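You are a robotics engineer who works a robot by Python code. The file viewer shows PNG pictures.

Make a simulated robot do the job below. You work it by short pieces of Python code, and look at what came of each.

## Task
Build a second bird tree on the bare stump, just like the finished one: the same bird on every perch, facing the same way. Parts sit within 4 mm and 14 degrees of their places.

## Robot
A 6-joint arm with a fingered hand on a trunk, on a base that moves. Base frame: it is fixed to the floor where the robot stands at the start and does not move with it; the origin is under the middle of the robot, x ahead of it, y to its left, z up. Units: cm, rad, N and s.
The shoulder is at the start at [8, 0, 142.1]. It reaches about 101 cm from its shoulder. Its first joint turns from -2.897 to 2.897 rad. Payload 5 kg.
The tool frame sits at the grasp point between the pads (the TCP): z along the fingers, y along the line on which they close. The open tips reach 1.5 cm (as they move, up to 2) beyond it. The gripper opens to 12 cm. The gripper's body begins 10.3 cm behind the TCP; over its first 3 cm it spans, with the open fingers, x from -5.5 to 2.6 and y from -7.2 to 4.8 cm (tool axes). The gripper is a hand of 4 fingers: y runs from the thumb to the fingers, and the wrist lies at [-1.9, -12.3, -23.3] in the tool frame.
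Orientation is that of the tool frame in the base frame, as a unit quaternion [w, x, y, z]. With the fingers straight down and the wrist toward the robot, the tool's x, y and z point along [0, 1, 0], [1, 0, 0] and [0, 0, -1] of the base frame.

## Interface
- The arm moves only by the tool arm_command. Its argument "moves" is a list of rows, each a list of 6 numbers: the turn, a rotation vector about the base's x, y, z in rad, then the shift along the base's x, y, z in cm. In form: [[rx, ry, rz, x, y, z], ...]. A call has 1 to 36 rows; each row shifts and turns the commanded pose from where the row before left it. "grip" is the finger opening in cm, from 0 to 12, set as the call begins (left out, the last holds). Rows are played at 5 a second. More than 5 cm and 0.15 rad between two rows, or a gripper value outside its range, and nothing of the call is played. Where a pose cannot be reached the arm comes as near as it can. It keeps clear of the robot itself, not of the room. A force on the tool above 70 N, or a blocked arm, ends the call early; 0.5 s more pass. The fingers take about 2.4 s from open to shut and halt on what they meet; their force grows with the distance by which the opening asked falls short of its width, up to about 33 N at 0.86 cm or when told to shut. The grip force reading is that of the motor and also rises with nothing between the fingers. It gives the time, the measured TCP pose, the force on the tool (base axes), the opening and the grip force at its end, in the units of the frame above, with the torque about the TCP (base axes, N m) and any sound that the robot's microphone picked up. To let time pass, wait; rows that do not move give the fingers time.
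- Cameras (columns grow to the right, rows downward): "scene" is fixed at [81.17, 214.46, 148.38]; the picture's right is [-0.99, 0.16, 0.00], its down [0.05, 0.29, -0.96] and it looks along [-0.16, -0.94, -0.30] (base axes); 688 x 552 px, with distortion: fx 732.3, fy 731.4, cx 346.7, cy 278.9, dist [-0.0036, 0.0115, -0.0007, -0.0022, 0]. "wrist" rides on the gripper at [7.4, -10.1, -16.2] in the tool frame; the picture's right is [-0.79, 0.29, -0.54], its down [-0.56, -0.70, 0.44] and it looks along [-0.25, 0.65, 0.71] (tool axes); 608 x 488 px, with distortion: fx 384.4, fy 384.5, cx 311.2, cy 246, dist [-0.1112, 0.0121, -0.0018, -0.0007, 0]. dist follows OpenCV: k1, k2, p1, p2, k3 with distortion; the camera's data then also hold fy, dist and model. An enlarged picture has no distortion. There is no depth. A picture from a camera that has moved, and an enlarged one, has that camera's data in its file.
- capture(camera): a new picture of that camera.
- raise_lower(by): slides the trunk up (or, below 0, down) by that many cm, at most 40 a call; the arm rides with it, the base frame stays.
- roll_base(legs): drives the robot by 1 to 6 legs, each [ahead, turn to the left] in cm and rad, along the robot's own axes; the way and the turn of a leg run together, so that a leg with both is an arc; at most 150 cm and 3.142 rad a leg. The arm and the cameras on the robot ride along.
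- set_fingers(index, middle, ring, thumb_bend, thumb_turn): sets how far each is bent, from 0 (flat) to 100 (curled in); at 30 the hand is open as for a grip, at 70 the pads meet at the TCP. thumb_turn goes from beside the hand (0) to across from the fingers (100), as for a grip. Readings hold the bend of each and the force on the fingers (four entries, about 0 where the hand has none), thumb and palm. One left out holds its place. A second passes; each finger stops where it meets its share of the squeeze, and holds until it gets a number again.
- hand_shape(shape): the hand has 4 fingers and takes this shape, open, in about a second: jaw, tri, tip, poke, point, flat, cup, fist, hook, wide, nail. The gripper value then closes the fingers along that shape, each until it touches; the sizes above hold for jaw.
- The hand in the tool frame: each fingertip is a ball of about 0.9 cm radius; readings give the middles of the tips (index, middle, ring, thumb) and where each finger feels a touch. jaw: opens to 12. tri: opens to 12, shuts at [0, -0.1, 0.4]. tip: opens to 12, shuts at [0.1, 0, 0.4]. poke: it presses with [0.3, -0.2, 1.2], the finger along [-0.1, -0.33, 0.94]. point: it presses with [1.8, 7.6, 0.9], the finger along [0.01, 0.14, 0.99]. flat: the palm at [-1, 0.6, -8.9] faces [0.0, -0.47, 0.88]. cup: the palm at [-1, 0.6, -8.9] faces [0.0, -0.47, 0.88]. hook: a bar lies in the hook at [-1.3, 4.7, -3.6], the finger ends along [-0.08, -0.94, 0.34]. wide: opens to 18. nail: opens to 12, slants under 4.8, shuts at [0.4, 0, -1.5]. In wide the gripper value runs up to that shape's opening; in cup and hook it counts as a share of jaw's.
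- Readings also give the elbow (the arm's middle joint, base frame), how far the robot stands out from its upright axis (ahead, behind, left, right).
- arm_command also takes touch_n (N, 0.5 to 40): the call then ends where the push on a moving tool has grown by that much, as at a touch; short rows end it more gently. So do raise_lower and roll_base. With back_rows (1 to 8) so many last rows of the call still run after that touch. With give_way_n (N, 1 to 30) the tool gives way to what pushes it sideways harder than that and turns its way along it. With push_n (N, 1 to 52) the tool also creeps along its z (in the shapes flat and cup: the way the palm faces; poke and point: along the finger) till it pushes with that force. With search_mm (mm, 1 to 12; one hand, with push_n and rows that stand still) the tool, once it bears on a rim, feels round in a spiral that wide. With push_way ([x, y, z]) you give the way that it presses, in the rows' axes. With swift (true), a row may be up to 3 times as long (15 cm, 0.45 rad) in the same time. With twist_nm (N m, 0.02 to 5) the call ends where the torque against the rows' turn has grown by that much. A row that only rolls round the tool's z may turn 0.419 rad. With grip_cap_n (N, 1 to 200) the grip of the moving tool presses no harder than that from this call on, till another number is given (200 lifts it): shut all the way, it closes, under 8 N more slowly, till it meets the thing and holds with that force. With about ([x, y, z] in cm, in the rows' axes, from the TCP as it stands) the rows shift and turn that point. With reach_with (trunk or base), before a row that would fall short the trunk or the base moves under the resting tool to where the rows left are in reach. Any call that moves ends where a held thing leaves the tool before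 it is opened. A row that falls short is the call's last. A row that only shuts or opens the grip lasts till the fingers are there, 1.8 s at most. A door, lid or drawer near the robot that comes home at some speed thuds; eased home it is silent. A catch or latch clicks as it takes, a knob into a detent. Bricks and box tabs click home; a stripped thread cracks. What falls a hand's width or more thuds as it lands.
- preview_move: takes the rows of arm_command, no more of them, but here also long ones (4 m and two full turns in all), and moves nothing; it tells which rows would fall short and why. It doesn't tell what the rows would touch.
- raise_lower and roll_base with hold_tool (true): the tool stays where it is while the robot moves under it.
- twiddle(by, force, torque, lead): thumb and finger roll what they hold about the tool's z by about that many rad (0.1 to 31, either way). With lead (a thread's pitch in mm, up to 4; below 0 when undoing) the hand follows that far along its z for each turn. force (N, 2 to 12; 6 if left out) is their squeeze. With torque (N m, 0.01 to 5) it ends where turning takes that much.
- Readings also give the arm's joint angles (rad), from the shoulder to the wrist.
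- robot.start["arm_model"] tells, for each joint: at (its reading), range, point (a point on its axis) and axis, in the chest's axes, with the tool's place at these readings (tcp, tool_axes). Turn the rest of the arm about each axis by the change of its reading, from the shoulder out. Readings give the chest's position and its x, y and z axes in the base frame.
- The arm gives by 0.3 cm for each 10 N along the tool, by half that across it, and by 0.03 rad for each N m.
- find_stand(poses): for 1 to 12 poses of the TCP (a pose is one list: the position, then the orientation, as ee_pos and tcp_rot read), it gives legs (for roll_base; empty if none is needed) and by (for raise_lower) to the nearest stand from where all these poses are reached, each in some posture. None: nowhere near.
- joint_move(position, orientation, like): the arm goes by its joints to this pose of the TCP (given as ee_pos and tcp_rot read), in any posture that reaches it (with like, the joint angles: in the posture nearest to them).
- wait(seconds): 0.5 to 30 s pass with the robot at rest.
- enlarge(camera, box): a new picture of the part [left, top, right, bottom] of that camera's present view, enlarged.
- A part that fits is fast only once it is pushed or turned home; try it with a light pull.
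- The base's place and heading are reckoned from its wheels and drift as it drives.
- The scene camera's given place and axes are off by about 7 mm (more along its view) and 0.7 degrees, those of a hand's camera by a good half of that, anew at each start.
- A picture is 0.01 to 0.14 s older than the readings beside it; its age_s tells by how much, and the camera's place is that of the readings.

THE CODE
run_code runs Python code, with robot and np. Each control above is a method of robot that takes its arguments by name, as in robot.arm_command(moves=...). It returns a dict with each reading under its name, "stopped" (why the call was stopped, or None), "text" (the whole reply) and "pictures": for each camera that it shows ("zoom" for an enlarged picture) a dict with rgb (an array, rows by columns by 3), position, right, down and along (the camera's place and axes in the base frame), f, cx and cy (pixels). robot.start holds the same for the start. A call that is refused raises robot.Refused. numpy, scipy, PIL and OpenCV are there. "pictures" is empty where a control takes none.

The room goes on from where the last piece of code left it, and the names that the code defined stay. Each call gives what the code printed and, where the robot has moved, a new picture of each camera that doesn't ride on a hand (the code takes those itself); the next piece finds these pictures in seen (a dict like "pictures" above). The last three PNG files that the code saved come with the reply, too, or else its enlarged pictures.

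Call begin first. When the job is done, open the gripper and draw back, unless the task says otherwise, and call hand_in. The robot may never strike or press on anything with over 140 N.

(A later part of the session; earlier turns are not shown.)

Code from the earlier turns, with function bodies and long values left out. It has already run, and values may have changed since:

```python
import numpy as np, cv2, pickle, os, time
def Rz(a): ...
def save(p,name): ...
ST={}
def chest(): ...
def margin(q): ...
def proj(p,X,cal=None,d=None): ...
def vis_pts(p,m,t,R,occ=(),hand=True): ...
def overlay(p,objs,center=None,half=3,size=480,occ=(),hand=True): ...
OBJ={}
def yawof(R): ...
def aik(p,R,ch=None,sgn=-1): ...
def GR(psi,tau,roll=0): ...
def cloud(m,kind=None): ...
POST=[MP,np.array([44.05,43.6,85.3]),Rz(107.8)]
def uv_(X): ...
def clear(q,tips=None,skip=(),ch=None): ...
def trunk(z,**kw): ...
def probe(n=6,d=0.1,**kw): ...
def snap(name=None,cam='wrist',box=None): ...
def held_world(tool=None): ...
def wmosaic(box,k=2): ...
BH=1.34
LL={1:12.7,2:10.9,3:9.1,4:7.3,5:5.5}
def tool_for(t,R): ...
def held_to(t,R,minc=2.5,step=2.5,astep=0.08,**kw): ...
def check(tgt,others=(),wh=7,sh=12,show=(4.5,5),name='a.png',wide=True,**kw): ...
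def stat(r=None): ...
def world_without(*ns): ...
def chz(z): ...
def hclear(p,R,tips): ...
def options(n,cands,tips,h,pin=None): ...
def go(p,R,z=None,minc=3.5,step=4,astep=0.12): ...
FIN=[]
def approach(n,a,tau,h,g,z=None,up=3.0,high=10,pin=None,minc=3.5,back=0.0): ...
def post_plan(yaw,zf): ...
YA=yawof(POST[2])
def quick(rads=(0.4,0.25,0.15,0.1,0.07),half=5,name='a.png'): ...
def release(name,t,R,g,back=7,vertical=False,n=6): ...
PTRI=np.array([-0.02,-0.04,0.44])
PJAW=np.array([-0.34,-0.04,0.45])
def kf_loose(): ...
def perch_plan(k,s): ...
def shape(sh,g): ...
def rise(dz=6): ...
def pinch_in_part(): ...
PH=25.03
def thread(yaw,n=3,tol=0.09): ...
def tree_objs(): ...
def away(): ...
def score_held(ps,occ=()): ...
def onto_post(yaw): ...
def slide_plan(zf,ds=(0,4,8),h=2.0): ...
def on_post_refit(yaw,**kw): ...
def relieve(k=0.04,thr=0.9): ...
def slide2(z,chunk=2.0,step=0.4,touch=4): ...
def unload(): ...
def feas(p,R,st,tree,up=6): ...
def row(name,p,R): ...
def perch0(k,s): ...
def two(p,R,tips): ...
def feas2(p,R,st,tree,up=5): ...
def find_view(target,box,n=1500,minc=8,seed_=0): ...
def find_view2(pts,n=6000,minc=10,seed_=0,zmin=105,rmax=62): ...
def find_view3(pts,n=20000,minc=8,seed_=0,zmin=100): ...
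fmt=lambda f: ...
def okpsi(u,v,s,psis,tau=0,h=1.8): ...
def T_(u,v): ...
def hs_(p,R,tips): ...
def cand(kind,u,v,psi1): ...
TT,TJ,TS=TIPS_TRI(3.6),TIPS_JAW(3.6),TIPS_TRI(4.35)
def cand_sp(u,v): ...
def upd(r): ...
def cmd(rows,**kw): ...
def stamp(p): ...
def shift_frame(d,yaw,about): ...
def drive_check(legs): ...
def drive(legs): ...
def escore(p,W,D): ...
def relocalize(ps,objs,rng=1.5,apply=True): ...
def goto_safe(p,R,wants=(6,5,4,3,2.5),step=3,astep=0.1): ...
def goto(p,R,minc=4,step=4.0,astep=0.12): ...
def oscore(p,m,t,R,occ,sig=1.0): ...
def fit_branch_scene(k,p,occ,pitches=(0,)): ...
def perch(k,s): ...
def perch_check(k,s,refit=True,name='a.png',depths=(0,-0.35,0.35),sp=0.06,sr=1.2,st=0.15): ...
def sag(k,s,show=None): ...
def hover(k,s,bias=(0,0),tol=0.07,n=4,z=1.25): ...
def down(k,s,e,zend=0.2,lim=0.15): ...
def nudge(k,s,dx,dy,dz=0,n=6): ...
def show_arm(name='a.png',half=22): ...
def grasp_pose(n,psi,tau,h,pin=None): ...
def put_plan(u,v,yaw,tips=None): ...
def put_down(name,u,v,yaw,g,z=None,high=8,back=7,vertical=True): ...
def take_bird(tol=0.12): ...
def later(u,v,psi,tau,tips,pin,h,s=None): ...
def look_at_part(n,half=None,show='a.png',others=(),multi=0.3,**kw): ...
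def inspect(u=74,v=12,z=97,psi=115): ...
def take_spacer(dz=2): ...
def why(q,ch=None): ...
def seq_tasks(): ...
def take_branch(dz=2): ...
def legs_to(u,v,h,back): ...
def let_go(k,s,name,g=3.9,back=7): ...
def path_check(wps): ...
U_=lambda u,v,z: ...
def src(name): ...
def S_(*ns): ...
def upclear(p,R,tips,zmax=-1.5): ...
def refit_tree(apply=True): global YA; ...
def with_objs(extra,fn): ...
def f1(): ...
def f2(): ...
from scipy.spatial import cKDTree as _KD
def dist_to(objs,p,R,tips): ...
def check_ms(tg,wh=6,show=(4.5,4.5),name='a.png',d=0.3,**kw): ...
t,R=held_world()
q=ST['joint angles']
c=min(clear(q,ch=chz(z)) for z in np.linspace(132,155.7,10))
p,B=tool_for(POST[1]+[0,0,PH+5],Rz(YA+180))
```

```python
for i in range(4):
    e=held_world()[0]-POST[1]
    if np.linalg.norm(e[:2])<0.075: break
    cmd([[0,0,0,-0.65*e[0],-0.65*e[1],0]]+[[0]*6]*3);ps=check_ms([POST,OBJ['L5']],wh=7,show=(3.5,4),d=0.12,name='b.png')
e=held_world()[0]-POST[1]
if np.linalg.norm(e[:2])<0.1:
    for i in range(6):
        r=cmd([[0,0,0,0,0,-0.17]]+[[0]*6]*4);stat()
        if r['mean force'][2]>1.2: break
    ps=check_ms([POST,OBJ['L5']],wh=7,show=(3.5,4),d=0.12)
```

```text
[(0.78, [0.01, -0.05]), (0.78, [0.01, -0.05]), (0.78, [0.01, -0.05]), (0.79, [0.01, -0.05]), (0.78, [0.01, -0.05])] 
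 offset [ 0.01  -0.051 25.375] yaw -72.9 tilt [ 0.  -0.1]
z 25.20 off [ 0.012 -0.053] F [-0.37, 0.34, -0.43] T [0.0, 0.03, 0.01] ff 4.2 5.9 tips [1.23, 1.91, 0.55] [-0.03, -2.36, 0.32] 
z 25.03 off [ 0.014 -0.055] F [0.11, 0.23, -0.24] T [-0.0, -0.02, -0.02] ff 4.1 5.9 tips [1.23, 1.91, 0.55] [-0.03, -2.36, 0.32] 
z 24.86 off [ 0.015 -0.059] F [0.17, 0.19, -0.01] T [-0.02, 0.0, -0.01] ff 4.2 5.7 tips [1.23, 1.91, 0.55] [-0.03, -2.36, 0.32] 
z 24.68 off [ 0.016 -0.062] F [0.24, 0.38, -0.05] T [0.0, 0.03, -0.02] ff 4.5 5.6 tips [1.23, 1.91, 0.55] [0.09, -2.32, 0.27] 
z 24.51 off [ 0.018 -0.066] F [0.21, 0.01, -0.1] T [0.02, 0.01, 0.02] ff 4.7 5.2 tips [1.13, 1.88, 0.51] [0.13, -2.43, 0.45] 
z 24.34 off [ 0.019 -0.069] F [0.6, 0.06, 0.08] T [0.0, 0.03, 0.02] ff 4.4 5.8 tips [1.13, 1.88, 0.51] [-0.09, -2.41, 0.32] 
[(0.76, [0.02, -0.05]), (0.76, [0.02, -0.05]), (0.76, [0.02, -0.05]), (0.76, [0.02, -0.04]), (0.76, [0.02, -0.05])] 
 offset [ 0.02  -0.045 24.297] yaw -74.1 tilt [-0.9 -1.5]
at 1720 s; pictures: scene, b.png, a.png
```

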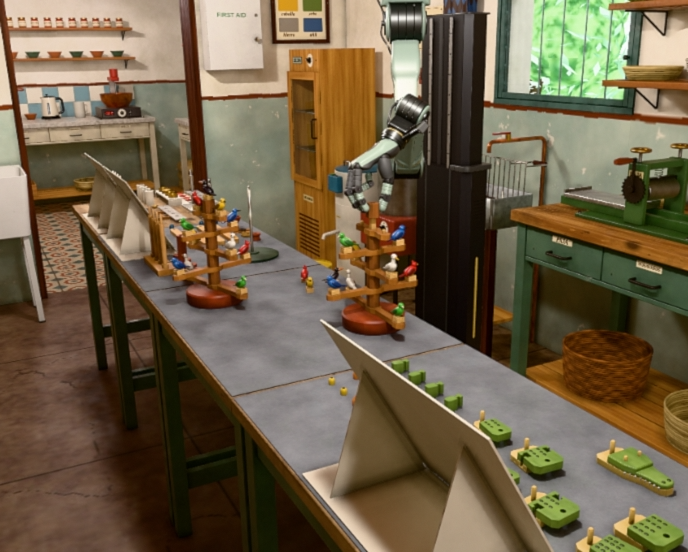

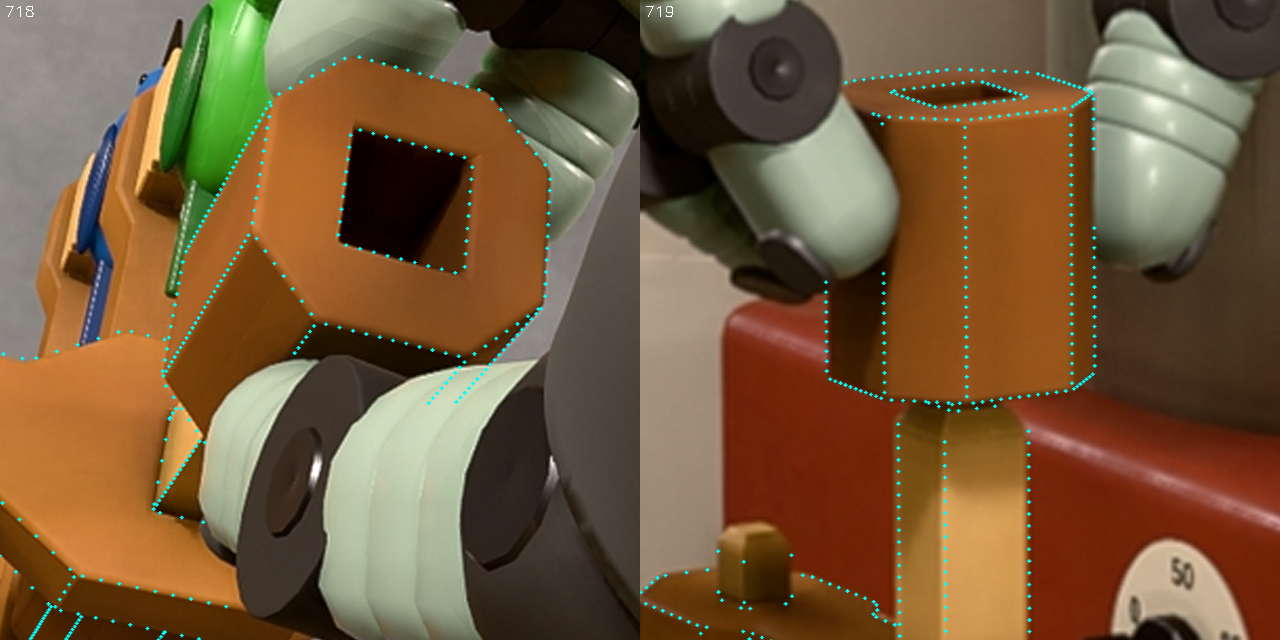

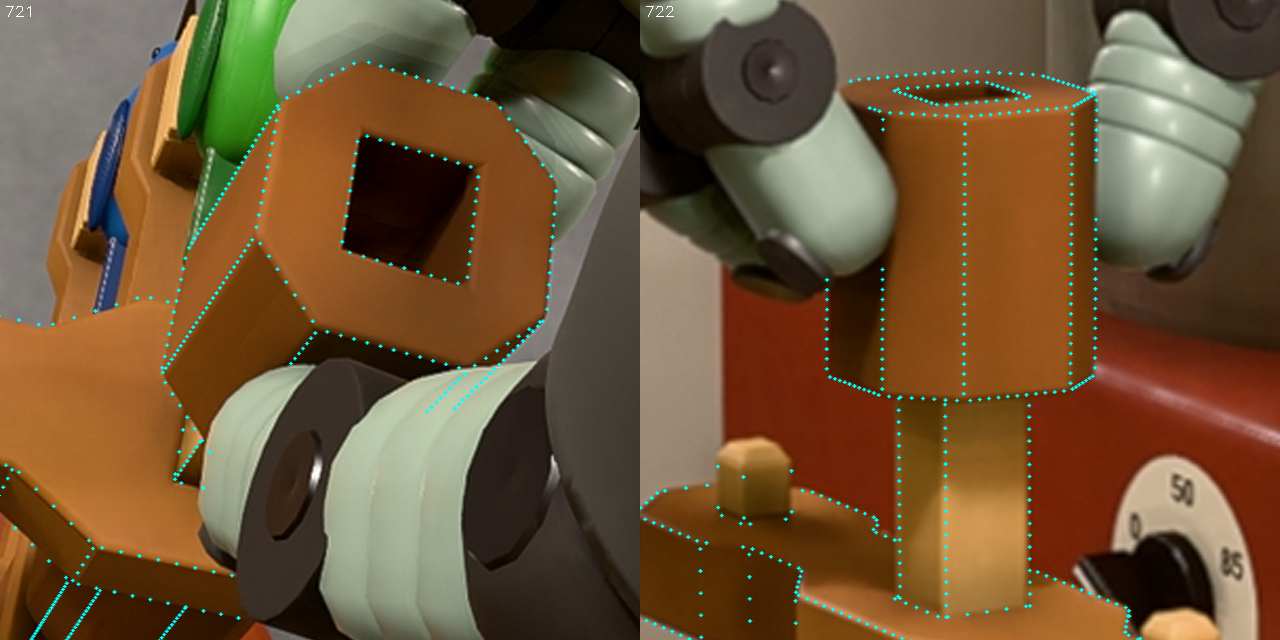

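```python
cmd([[0,0,0,0.04,0.06,0]]+[[0]*6]*3)
ok=slide2(21.75,chunk=0.9,step=0.25);print(ok)
ps=check([POST],wh=6,show=(3.5,4),sr=3,st=0.15,others=tree_objs(),verbose=False);print('offset',held_world()[0]-POST[1],'tilt',np.degrees(held_world()[1][:2,2]))
```

```text
z 23.40 off [0.064 0.011] F [-0.56, 0.04, -0.1] T [-0.01, 0.01, 0.01] ff 4.3 5.8 tips [1.13, 1.88, 0.51] [-0.06, -2.51, 0.28] 
z 22.49 off [0.065 0.01 ] F [-0.01, -0.22, -0.43] T [-0.01, -0.02, -0.01] ff 4.3 5.8 tips [1.13, 1.88, 0.51] [-0.06, -2.51, 0.28] 
z 21.75 off [0.067 0.006] F [0.16, 0.14, -0.07] T [0.0, 0.0, 0.0] ff 3.7 5.6 tips [1.13, 1.88, 0.51] [-0.02, -2.44, 0.34] 
True
offset [ 0.008  0.019 21.738] tilt [-0.61  -1.265]
at 1726 s; pictures: scene, a.png
```

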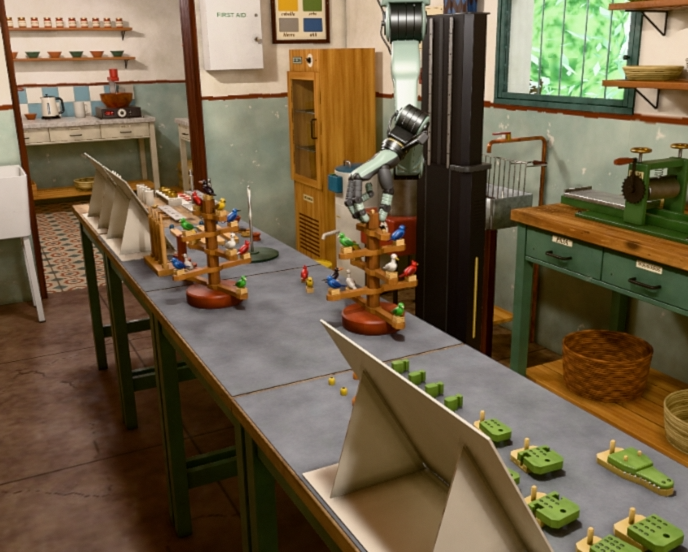

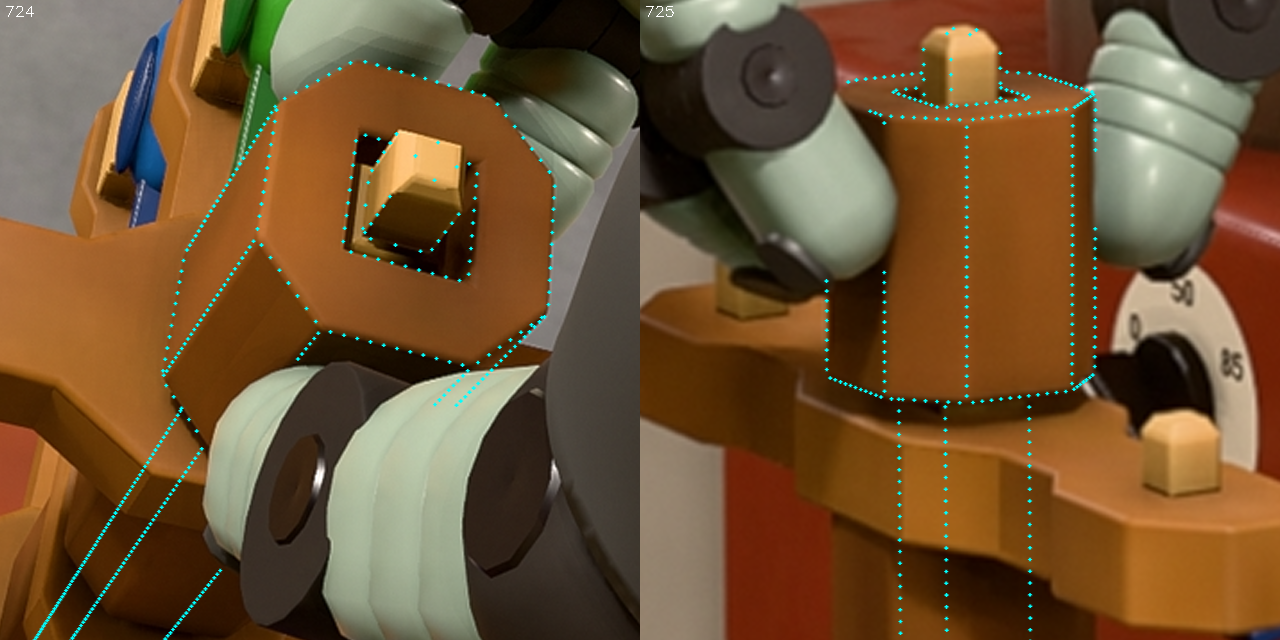

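```python
slide2(21.52,step=0.12)
release('s5',POST[1]+[0,0,21.42],Rz(YA+180),4.6)
kf_loose()
ps=look_at_part('s5',sz=0.2,others=[POST,OBJ['L5']]);print(OBJ['s5'][1]-POST[1],yawof(OBJ['s5'][2]))
world_without();print(clear(ST['joint angles']))
```

```text
z 21.52 off [0.01  0.016] F [0.42, 0.69, 1.08] T [0.03, -0.01, 0.01] ff 4.1 5.5 tips [1.25, 1.93, 0.55] [-0.02, -2.44, 0.34] 
hand tri 4.74 [55.0, 55.0, 95.0, 53.0, 100.0] [[1.04, 3.23, 0.38], [-1.08, 3.22, 0.54], [-3.28, -0.86, -6.58], [0.03, -3.33, 0.31]]
t 1732.6 pos [44.522, 41.199, 116.78] F [0.3, -0.2, -0.3] T [-0.01, 0.01, -0.01] open 4.74 gf 0.1 ff [0.0, 0.0, 0.0, 0.0, 0.1, 0.1] stop None
s5 scores [0.64, 0.43, 0.64, 0.63, 0.64, 0.43, 0.64, 0.64, 0.65] [0.61, 0.66] moved [ 0.035 -0.014  0.034] 0.6 tool [-0.046  0.077  0.125]
[ 0.035 -0.014 21.454] -72.32438468844556
(5.454626426407833, 'parts')
at 1733 s; pictures: scene, a.png
```

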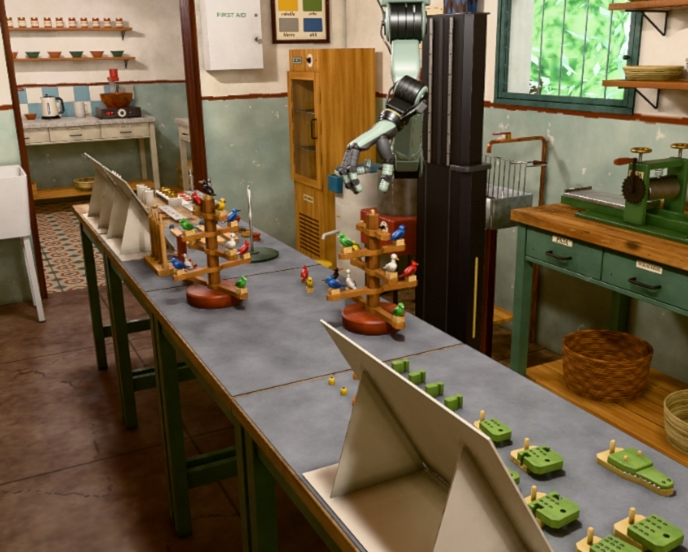

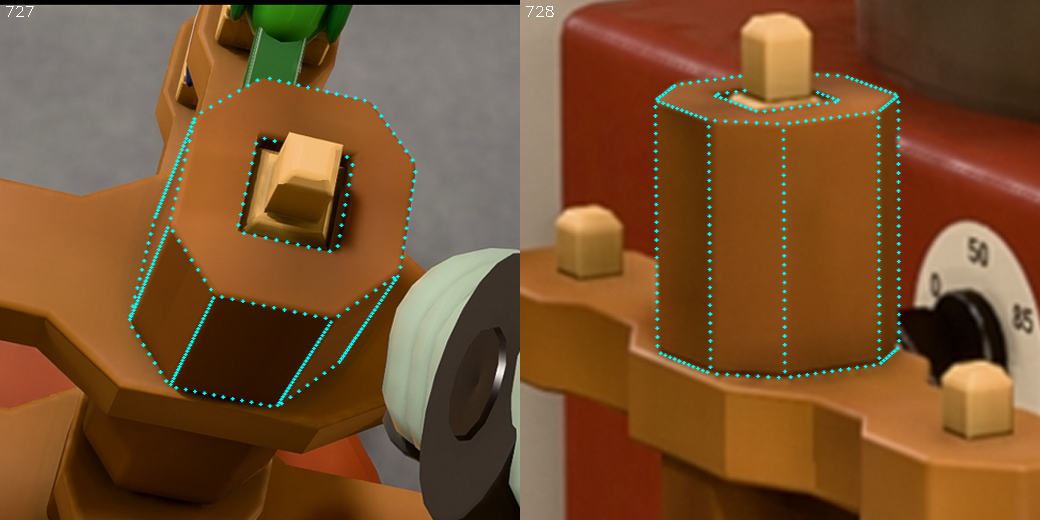

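```python
rise(2)
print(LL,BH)
S_('feas2','drive','relocalize','wmosaic','chz','chest')
for n,k,s in (('yellow2',5,1),('red2',5,-1),('toucan',6,1)):
    t,R=perch(k,s);X=cloud(OBJ[n][0])@R.T+t;Y=np.vstack([cloud(OBJ[q][0])@OBJ[q][2].T+OBJ[q][1] for q in (['s5'] if k==5 else [])+['b4+','b4-']]);print(n,'gap to others',_KD(Y).query(X)[0].min().round(2),'extent',cloud(OBJ[n][0]).min(0).round(1),cloud(OBJ[n][0]).max(0).round(1))
```

```text
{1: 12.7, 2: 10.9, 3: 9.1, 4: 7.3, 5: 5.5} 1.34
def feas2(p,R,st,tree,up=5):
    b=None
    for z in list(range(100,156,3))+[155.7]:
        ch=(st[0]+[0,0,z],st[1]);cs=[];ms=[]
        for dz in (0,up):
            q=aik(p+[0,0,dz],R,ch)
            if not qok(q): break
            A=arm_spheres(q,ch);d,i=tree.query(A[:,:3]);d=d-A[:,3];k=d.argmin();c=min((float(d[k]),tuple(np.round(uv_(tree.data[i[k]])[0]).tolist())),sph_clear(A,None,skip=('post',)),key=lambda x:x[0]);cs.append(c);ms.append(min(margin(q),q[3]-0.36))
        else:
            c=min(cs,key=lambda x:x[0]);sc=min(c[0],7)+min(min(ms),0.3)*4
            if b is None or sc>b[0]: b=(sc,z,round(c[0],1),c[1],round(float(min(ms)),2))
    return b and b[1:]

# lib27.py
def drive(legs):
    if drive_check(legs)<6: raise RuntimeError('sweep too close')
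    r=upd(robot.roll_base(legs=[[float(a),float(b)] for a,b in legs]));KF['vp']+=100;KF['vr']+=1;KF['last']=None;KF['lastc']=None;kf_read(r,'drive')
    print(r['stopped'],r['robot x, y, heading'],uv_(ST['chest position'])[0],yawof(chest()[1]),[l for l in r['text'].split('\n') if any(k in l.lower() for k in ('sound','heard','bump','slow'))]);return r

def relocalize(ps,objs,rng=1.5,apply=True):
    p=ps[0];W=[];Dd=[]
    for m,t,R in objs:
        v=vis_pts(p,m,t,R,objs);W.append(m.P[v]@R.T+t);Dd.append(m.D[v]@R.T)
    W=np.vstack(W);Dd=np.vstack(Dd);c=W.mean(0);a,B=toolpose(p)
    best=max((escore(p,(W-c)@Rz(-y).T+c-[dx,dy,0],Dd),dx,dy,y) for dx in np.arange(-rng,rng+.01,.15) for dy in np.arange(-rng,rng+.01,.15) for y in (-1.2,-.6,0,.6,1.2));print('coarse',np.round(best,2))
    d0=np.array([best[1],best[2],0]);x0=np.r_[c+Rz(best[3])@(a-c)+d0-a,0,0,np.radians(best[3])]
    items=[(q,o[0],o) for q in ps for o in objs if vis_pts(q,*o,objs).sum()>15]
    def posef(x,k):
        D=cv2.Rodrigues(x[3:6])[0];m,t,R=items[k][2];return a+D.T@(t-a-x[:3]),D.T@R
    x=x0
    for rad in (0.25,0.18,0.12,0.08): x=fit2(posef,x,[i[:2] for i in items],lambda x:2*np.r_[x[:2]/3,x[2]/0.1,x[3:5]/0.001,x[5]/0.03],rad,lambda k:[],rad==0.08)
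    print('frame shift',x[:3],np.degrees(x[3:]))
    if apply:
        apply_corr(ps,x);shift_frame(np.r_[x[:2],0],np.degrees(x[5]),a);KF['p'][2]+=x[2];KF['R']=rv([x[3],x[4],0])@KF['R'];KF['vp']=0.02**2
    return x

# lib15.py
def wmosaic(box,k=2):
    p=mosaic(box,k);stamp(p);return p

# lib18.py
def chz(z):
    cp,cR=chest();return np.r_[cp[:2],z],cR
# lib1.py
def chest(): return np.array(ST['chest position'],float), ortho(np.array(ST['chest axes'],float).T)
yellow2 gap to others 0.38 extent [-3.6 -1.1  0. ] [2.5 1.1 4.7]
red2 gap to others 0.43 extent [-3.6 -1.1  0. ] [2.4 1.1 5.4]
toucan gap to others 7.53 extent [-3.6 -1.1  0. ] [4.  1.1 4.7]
at 1733 s; pictures: scene
```

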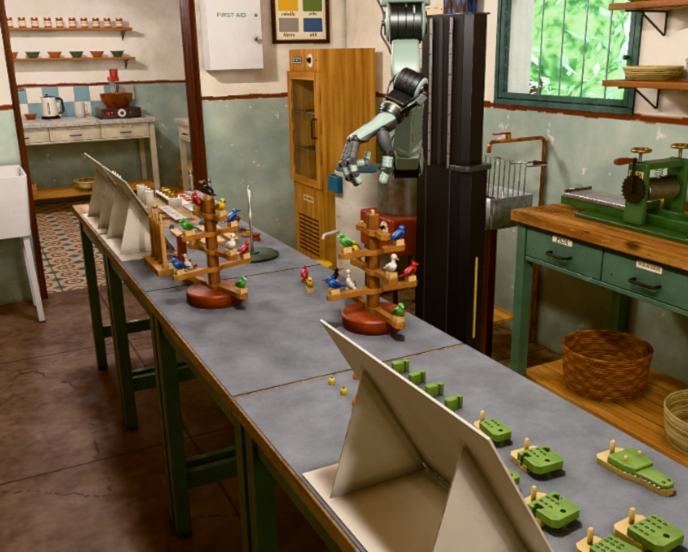

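```python
cp,cR=chest()
def st_(back): return (np.r_[cp[:2],0]-cR[:,0]*back,cR)
def marg(p,R,back,hs):
    o=[]
    for h in hs:
        q=aik(p+[0,0,h],R,(st_(back)[0]+[0,0,155.7],cR));o.append(None if q is None else round(min(margin(q),q[3]-0.3,q[1]+0.35,abs(q[5])-0.1),2))
    return o
world_without()
jobs=[('yellow2',5,1,0,PTRI,TT),('yellow2',5,1,180,PJAW,TJ),('red2',5,-1,180,PJAW,TJ),('red2',5,-1,0,PTRI,TT),('toucan',6,1,180,PJAW,TJ)]
for n,k,s,a,pin,tips in jobs:
    world_without(n);p,R=grasp_pose(n,yawof(OBJ[n][2])+a,0,1.42,pin);t,Rp=perch(k,s);R2=GR(yawof(Rp)+a,0);p2=t+[0,0,1.42]-R2@pin
    print(n,a,'psi %.0f -> %.0f'%(yawof(R),yawof(R2)),'hand pick',min(hclear(p+[0,0,z],R,tips)[:2] for z in (0,1,2,4)),'place',[hclear(p2+[0,0,z],R2,tips) for z in (0,2)])
    for back in (0,5,8,11): print('   back',back,'pick',marg(p,R,back,(0,5,7)),'place',marg(p2,R2,back,(0,2,5,7)))
world_without()
```

```text
yellow2 0 psi 91 -> 107 hand pick (2.44, 'toucan') place [(0.96, 's5', array([-3.4,  0.7, -3.6])), (2.52, 'post', array([-3.4,  0.2, -3.6]))]
   back 0 pick [np.float64(0.14), np.float64(0.12), np.float64(0.11)] place [0.3, 0.26, 0.2, 0.16]
   back 5 pick [np.float64(0.25), np.float64(0.23), np.float64(0.23)] place [0.38, 0.33, 0.27, 0.23]
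   back 8 pick [np.float64(0.32), np.float64(0.3), np.float64(0.3)] place [0.42, 0.38, 0.32, 0.28]
   back 11 pick [np.float64(0.4), np.float64(0.38), np.float64(0.37)] place [0.48, 0.43, 0.37, 0.33]
yellow2 180 psi -89 -> -73 hand pick (1.44, 'toucan') place [(1.11, 'L5', array([-1.4,  2.7,  0.5])), (2.57, 's5', array([0.8, 2.7, 0.5]))]
   back 0 pick [0.11, -0.06, -0.12] place [-0.05, -0.1, -0.17, -0.21]
   back 5 pick [np.float64(0.23), 0.04, -0.03] place [None, None, np.float64(0.04), -0.04]
   back 8 pick [None, 0.14, 0.05] place [None, None, None, None]
   back 11 pick [None, None, np.float64(0.13)] place [None, None, None, None]
red2 180 psi 77 -> 107 hand pick (3.43, 'toucan') place [(1.11, 'L5', array([-1.4,  2.7,  0.5])), (2.59, 's5', array([0.8, 2.7, 0.5]))]
   back 0 pick [np.float64(0.05), np.float64(0.02), np.float64(0.02)] place [0.26, 0.22, 0.14, 0.1]
   back 5 pick [np.float64(0.16), np.float64(0.15), np.float64(0.14)] place [0.33, 0.28, 0.21, 0.16]
   back 8 pick [np.float64(0.24), np.float64(0.22), np.float64(0.22)] place [0.37, 0.32, 0.25, 0.2]
   back 11 pick [np.float64(0.31), np.float64(0.29), np.float64(0.29)] place [0.41, 0.36, 0.29, 0.25]
red2 0 psi -103 -> -73 hand pick (3.22, 'toucan') place [(0.97, 's5', array([-3.4,  0.7, -3.6])), (2.57, 'post', array([-3.4,  0.2, -3.6]))]
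   back 0 pick [0.05, -0.11, -0.16] place [-0.31, -0.35, -0.41, -0.45]
   back 5 pick [0.14, -0.04, -0.1] place [-0.23, -0.27, -0.34, -0.38]
   back 8 pick [0.24, 0.02, -0.04] place [-0.15, -0.2, -0.27, -0.31]
   back 11 pick [None, 0.11, 0.03] place [0.02, -0.07, -0.17, -0.22]
toucan 180 psi 30 -> 107 hand pick (3.64, 'red2') place [(1.0, 's5', array([-1.4,  2.7,  0.5])), (2.73, 'post', array([ 0. , -2.8,  0.4]))]
   back 0 pick [np.float64(0.21), 0.15, 0.1] place [0.19, 0.15, 0.08, 0.04]
   back 5 pick [0.31, 0.19, 0.14] place [0.26, 0.22, 0.16, 0.11]
   back 8 pick [0.34, 0.21, 0.17] place [0.31, 0.27, 0.2, 0.16]
   back 11 pick [0.37, 0.24, 0.19] place [0.35, 0.31, 0.25, 0.21]
at 1733 s; pictures: none, as the robot has not moved
```

```python
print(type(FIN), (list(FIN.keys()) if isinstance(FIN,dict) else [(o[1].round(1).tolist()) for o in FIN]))
S_('drive_check','shift_frame','snap')
goto(np.r_[cp[:2],0]+cR@[54,2,118], cR@GR(90,0));print(drive_check([[-9,0]]),clear(ST['joint angles']))
```

```text
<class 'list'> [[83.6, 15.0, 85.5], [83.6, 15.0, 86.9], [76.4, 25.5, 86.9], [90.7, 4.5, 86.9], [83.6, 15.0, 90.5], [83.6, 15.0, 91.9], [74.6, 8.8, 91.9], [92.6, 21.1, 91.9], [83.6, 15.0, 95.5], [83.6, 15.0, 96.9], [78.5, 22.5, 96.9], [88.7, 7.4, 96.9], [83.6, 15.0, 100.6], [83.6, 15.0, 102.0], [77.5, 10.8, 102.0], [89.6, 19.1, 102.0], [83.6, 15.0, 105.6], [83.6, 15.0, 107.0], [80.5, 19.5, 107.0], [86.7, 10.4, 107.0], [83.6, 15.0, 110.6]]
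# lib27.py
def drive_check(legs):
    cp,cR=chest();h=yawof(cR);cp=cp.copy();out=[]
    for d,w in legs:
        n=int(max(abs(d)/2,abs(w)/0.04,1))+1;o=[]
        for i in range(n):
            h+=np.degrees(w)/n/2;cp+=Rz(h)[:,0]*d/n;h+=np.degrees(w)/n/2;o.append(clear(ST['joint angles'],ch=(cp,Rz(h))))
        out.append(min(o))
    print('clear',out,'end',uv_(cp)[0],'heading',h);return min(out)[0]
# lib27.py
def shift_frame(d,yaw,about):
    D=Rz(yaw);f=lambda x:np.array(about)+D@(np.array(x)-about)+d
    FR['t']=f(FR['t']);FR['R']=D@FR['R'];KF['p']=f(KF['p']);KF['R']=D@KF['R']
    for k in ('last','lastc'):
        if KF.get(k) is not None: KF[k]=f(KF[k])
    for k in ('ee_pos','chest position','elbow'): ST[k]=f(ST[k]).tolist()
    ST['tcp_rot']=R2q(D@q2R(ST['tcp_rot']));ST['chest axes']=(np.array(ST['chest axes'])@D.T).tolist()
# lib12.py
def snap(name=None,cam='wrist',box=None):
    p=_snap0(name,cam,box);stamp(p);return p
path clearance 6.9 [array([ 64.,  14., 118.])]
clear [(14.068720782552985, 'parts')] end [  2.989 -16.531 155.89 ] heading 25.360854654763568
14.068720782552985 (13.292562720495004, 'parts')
at 1736 s; pictures: scene
```

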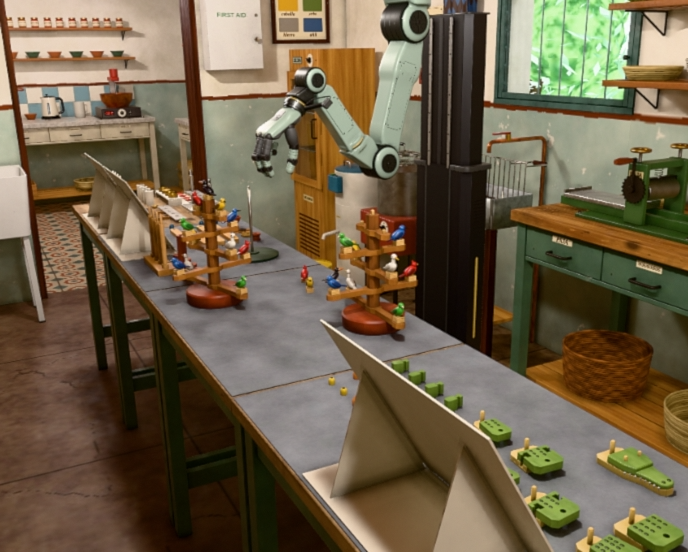

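```python
drive([[-9,0]]);probe(6)
pw=snap()
objs=[FIN[0],FIN[4],FIN[8],FIN[12]]+[OBJ[k] for k in ('yellow2','red2','toucan','L1','L2','L3','L4','L5')]
save(overlay(pw,objs,occ=objs),'a.png') if False else None
import cv2
im=pw['rgb'].copy();im=cv2.resize(im,None,fx=2,fy=2,interpolation=cv2.INTER_CUBIC)
for m,t,R in objs:
    v=vis_pts(pw,m,t,R,objs)
    if v.sum():
        for u_ in proj(pw,m.P[v]@R.T+t): cv2.circle(im,(int(u_[0]*2+0.5),int(u_[1]*2+0.5)),1,(0,255,255),-1)
from PIL import Image
Image.fromarray(im).save('a.png')
```

```text
clear [(14.068720782552985, 'parts')] end [  2.989 -16.531 155.89 ] heading 25.360854654763568
None [8.36, -15.0, 0.452] [  3.312 -16.658 155.94 ] 25.32242583679778 []
at 1740 s; pictures: scene, a.png
```

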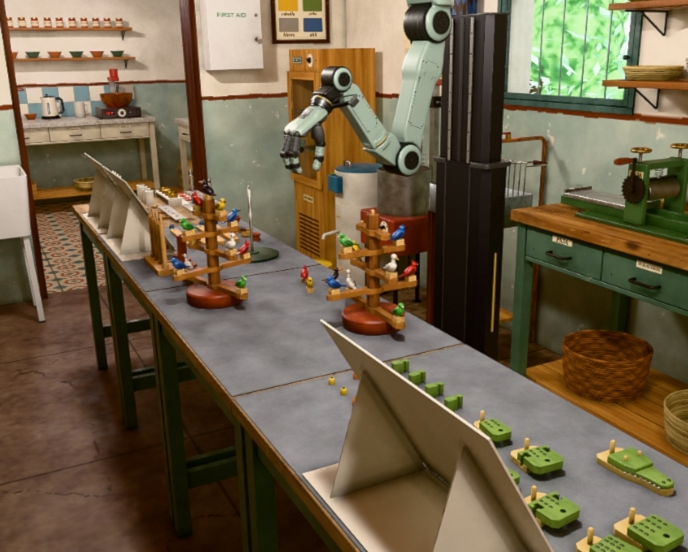

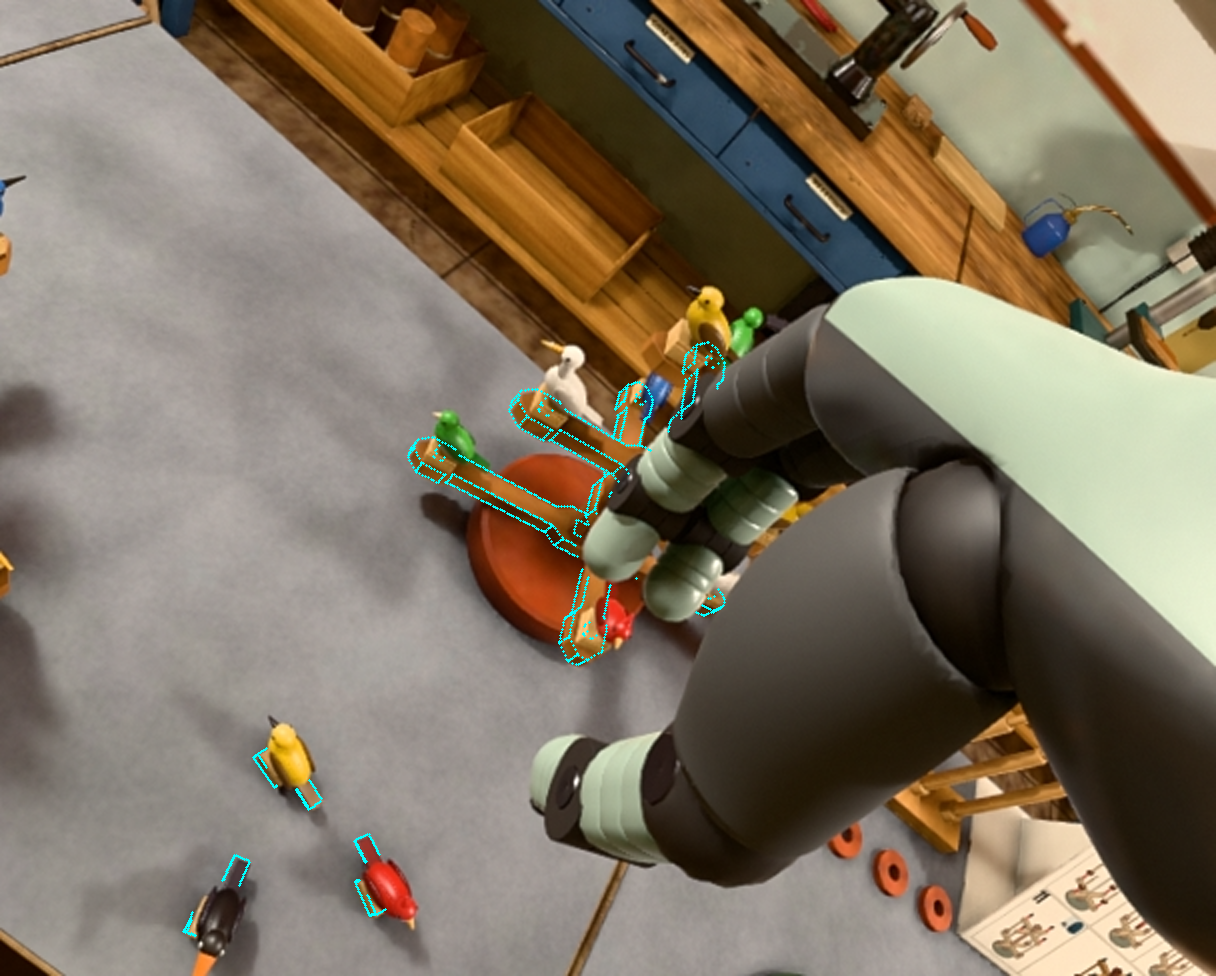

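```python
pm=wmosaic([60,160,400,488],2);pw=snap()
objs=[FIN[0],FIN[4],FIN[8]]+[OBJ[k] for k in ('yellow2','red2','toucan')]
x=relocalize([pm,pw],objs,rng=0.9)
world_without()
print(uv_(ST['chest position'])[0])
options('yellow2',[(-4,0),(0,0)],TT,1.42,PTRI)
options('red2',[(180,0)],TJ,1.42,PJAW)
options('toucan',[(180,0)],TJ,1.42,PJAW)
```

```text
mosaic id 732 (720, 756, 3)
coarse [34.15  0.    0.15  0.  ]
   fit [(732, 281, 315, 0.46), (732, 284, 333, 0.45), (732, 157, 176, 0.56), (732, 100, 104, 0.79), (732, 112, 112, 0.78), (732, 77, 89, 0.57), (733, 287, 315, 0.39), (733, 298, 333, 0.43), (733, 168, 176, 0.38), (733, 104, 104, 0.48), (733, 112, 112, 0.75), (733, 77, 89, 0.4)]
frame shift [-0.005  0.161 -0.038] [-0.037  0.01   0.048]
[  3.26  -16.481 156.06 ]
yellow2 a -4 psi 87 tau 0 hand (2.65, 'toucan') [ 0.1 -3.5 -0.7] trunk (155.7, 15.9, np.float64(0.33))
yellow2 a 0 psi 91 tau 0 hand (2.44, 'toucan') [ 0.1 -3.5 -0.7] trunk (155.7, 15.8, np.float64(0.32))
red2 a 180 psi 77 tau 0 hand (3.43, 'toucan') [ 0.1 -4.1 -1.7] trunk (139, 10.2, np.float64(0.26))
toucan a 180 psi 30 tau 0 hand (3.64, 'red2') [ 0.8  4.1 -2.3] trunk (155.7, 11.4, 0.13)
at 1740 s; pictures: 2413_zoom.png, 2414_zoom.png, 2415_zoom.png
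```

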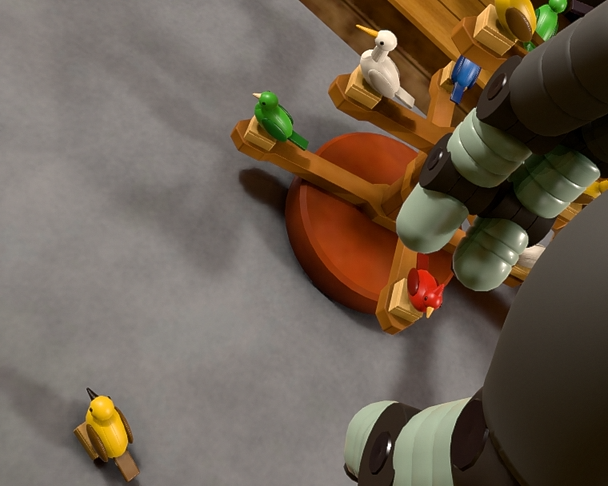

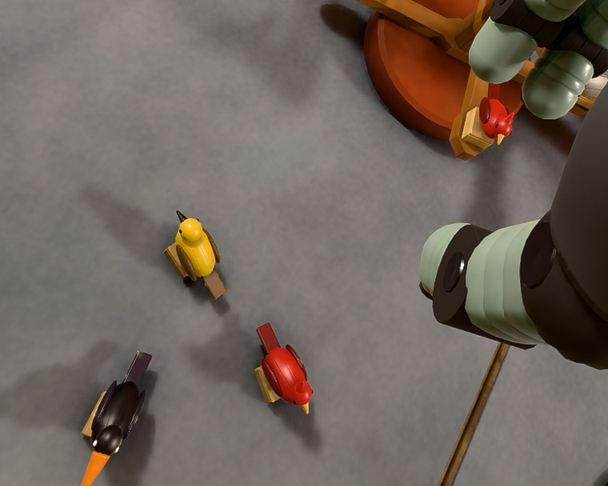

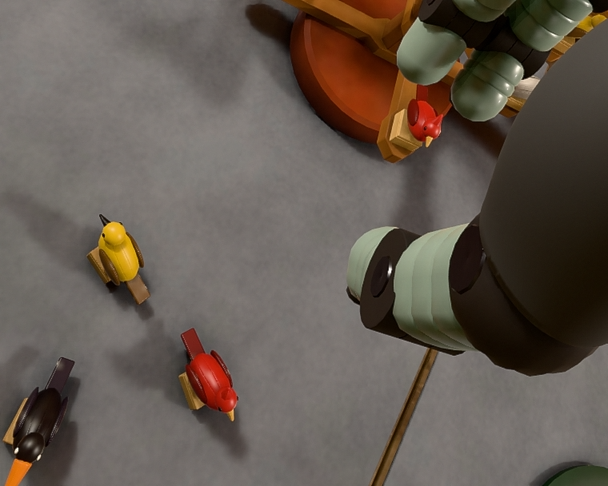

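```python
shape('tri',3.6)
ps=approach('yellow2',-4,0,1.42,3.6,z=155.7,up=5,high=10,pin=PTRI);print(OBJ['yellow2'][1],yawof(OBJ['yellow2'][2]),ST['joint angles'])
```

```text
hand tri 3.61 [57.0, 58.0, 95.0, 58.0, 100.0] [[1.1, 2.71, 0.49], [-1.14, 2.67, 0.41], [-3.34, -0.81, -6.48], [0.02, -2.79, 0.32]]
path clearance 99.0 [array([57., 14., 94.])]
way down (5.215910304383105, 'parts')
yellow2 scores [0.71] [0.69, 0.74] moved [ 0.106 -0.035 -0.001] -0.0 tool [-0.021 -0.027  0.09 ]
[56.696 13.589 81.867] 90.68600549178642 [-0.248, -0.017, 0.0, 1.607, -0.473, -1.131, 0.85]
at 1747 s; pictures: scene, a.png
```

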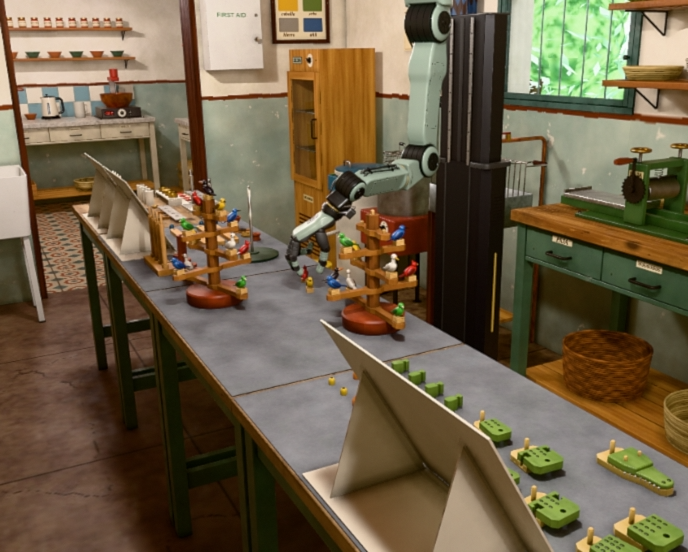

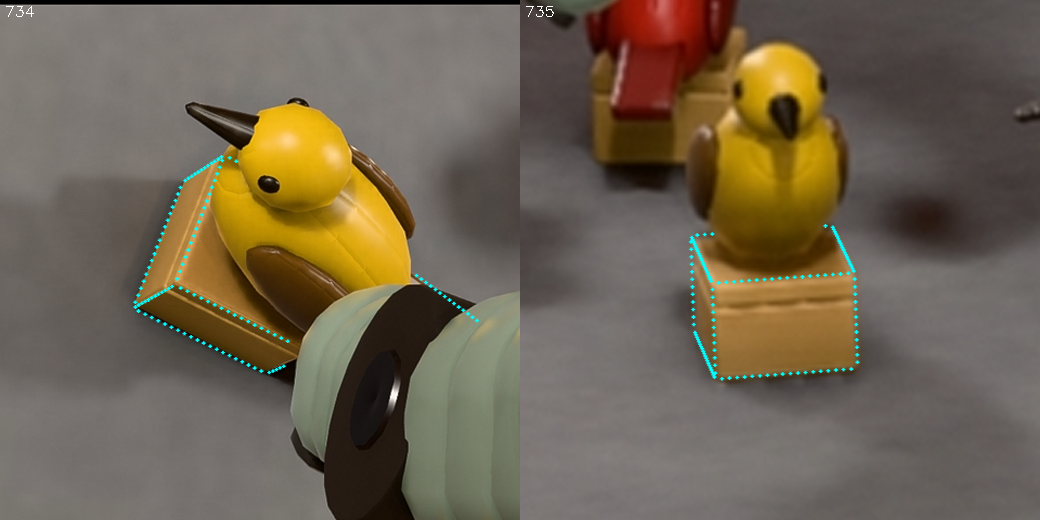

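```python
print(take_bird())
```

```text
hand clearance (2.63, 'toucan', array([ 0.1, -3.5, -0.7]))
t 1750.9 pos [56.781, 13.612, 83.68] F [0.5, 0.4, 0.4] T [-0.0, -0.03, 0.01] open 3.75 gf 0.2 ff [0.0, 0.1, 0.0, 0.0, 0.0, 0.0] stop None
yellow2 scores [0.7, 0.61, 0.57, 0.56, 0.63, 0.72, 0.6, 0.64, 0.56] [0.61, 0.78] moved [-0.015  0.006  0.001] -0.5 tool [ 0.06  -0.043 -0.072]
grasp error (tool axes) [-0.042  0.078  0.075] z -0.08
[0.0, 0.1, 0.0, 0.0, 0.0, 0.0]
t 1755.2 pos [56.771, 13.602, 83.69] F [-0.8, 0.21, -0.2] T [-0.01, 0.01, -0.01] open 1.8 gf 6.2 ff [1.9, 2.5, 0.0, 0.1, 4.3, 0.0] stop None
[[1.08, 1.82, 0.37], [-1.16, 1.82, 0.35], [-3.32, -0.46, -7.82], [0.08, -1.64, 0.35]] [[1.11, 1.09, 0.38], [-0.89, 1.07, 0.36], None, [-0.04, -0.94, 0.29]]
y from touch 0.07 model -0.12
t 1756.5 pos [56.811, 13.632, 85.28] F [-0.5, 0.2, -0.4] T [0.03, -0.01, -0.02] open 1.8 gf 5.7 ff [1.9, 2.5, 0.0, 0.0, 4.4, 0.0] stop None
[[1.08, 1.82, 0.37], [-1.16, 1.82, 0.35], [-3.32, -0.46, -7.82], [0.08, -1.64, 0.35]] [[1.16, 1.09, 0.44], [-0.91, 1.2, 0.47], None, [-0.05, -0.89, 0.28]]
   fit [(738, 61, 61, 0.41), (739, 76, 76, 0.22)]
held: change [ 0.091  0.031 -0.103  0.04   0.584  1.958] scene shift [-0.027 -0.01   0.038] | in tool [0.126 0.045 1.682] | world [56.843 13.687 83.472] yaw 88.23 tilt [ 0.031 -0.583]
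[array([ 1.019, -1.073,  1.23 ]), array([-1.053, -1.129,  1.222]), array([-0.136,  0.938,  1.404])]
True
at 1757 s; pictures: scene, b.png, a.png
```

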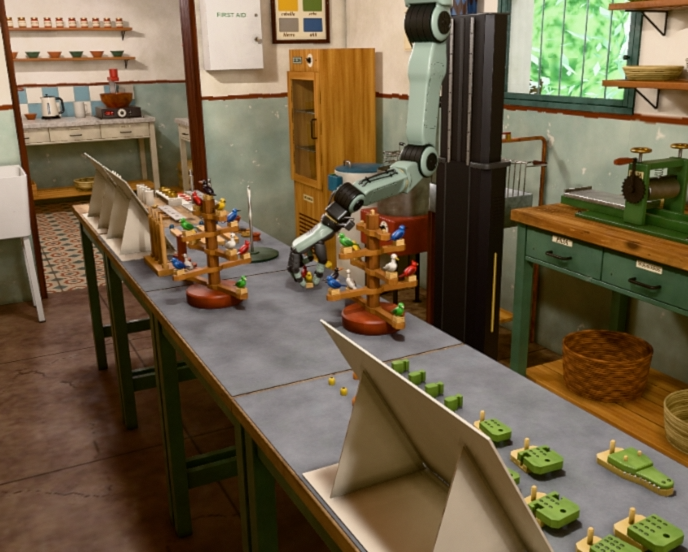

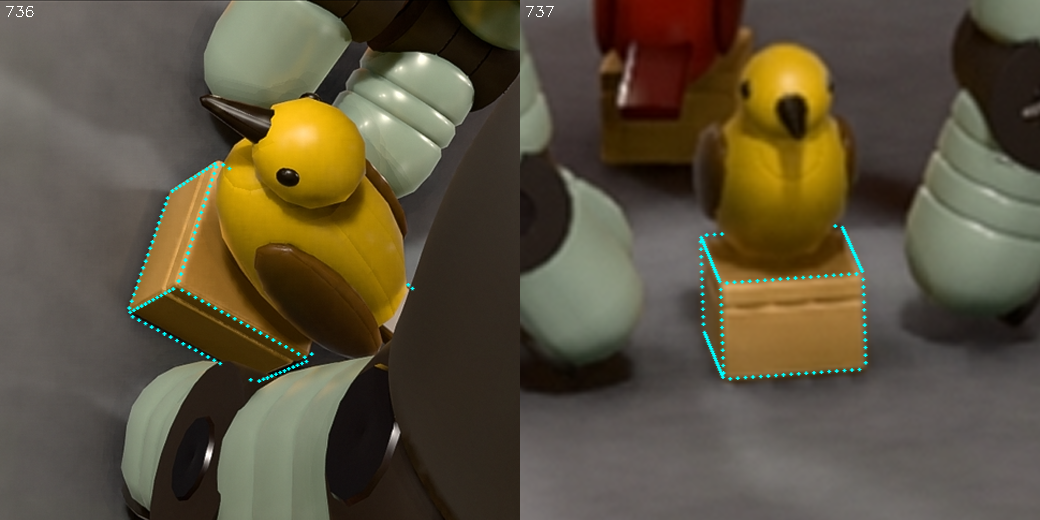

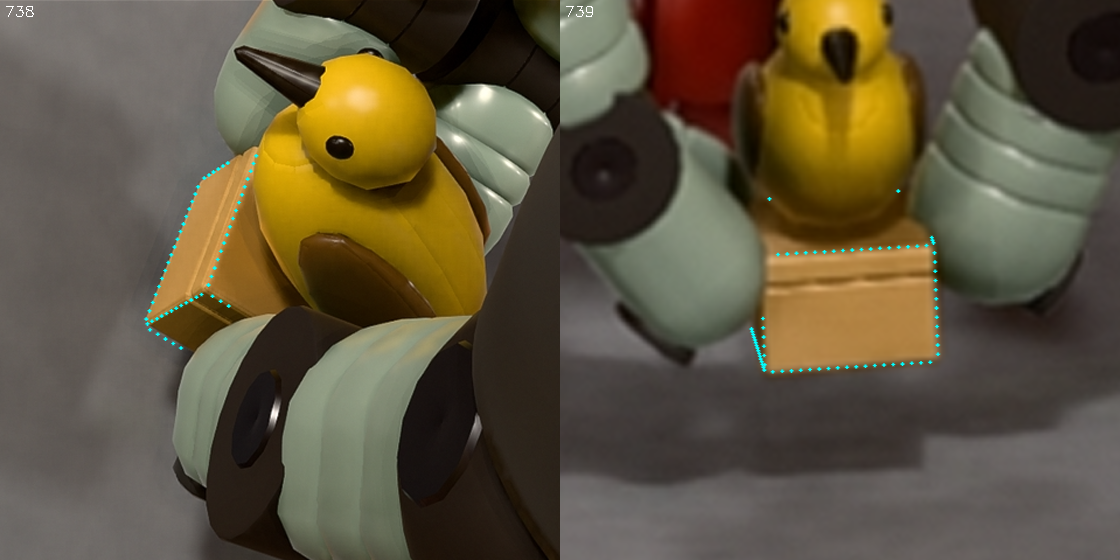

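```python
rise(7);inspect(60,2,100,135)
perch_plan(5,1)
def to_perch5(k,s,out=0.6,high=7,z=2.6):
    t,R=perch(k,s);p,B=tool_for(t+R[:,0]*out+[0,0,high],R);go(p,B,155.7,minc=2.5,step=2.5,astep=0.1);kf_loose();probe(2)
    held_to(t+R[:,0]*out+[0,0,z],R,minc=0.3,step=1.0);kf_loose();probe(4)
to_perch5(5,1);ps=perch_check(5,1,name='b.png')
```

```text
path clearance 99.0 [array([ 56.,  20., 100.])]
[(np.float64(0.79), 0), (np.float64(0.78), -0.3), (np.float64(0.63), 0.3)] [ 0.    0.03  0.    1.37  0.65  1.32 -0.06  0.   -0.01] [0.137 0.048 1.682] [array([ 0.948, -1.025,  1.285]), array([-0.952, -1.019,  1.318]), array([-0.154,  0.951,  1.375])]
psi 107 hand [(0.39, 'L5'), (1.47, 'L5'), (2.45, 's5'), (5.51, 'post')]
trunk (155.7, 18.1, 0.28)
path clearance 8.8 [array([ 53.,  46., 122.]), array([ 42.,  49., 116.])]
branch pitch -0.22 dyaw 0.13 shift [ 0.016 -0.018  0.032] score 0.61
scores [np.float64(0.72), np.float64(0.71), np.float64(0.71)] [0.68, 0.85, 0.56, 0.78] in-hand [-0.03 -0.03  0.05 -0.16 -0.98 -2.06] tool [-0.167  0.104 -0.046] 
 offset in perch axes [0.691 0.22  2.538] dyaw 1.9 tilt [-0.5  0.8]
at 1774 s; pictures: scene, a.png, b.png
```

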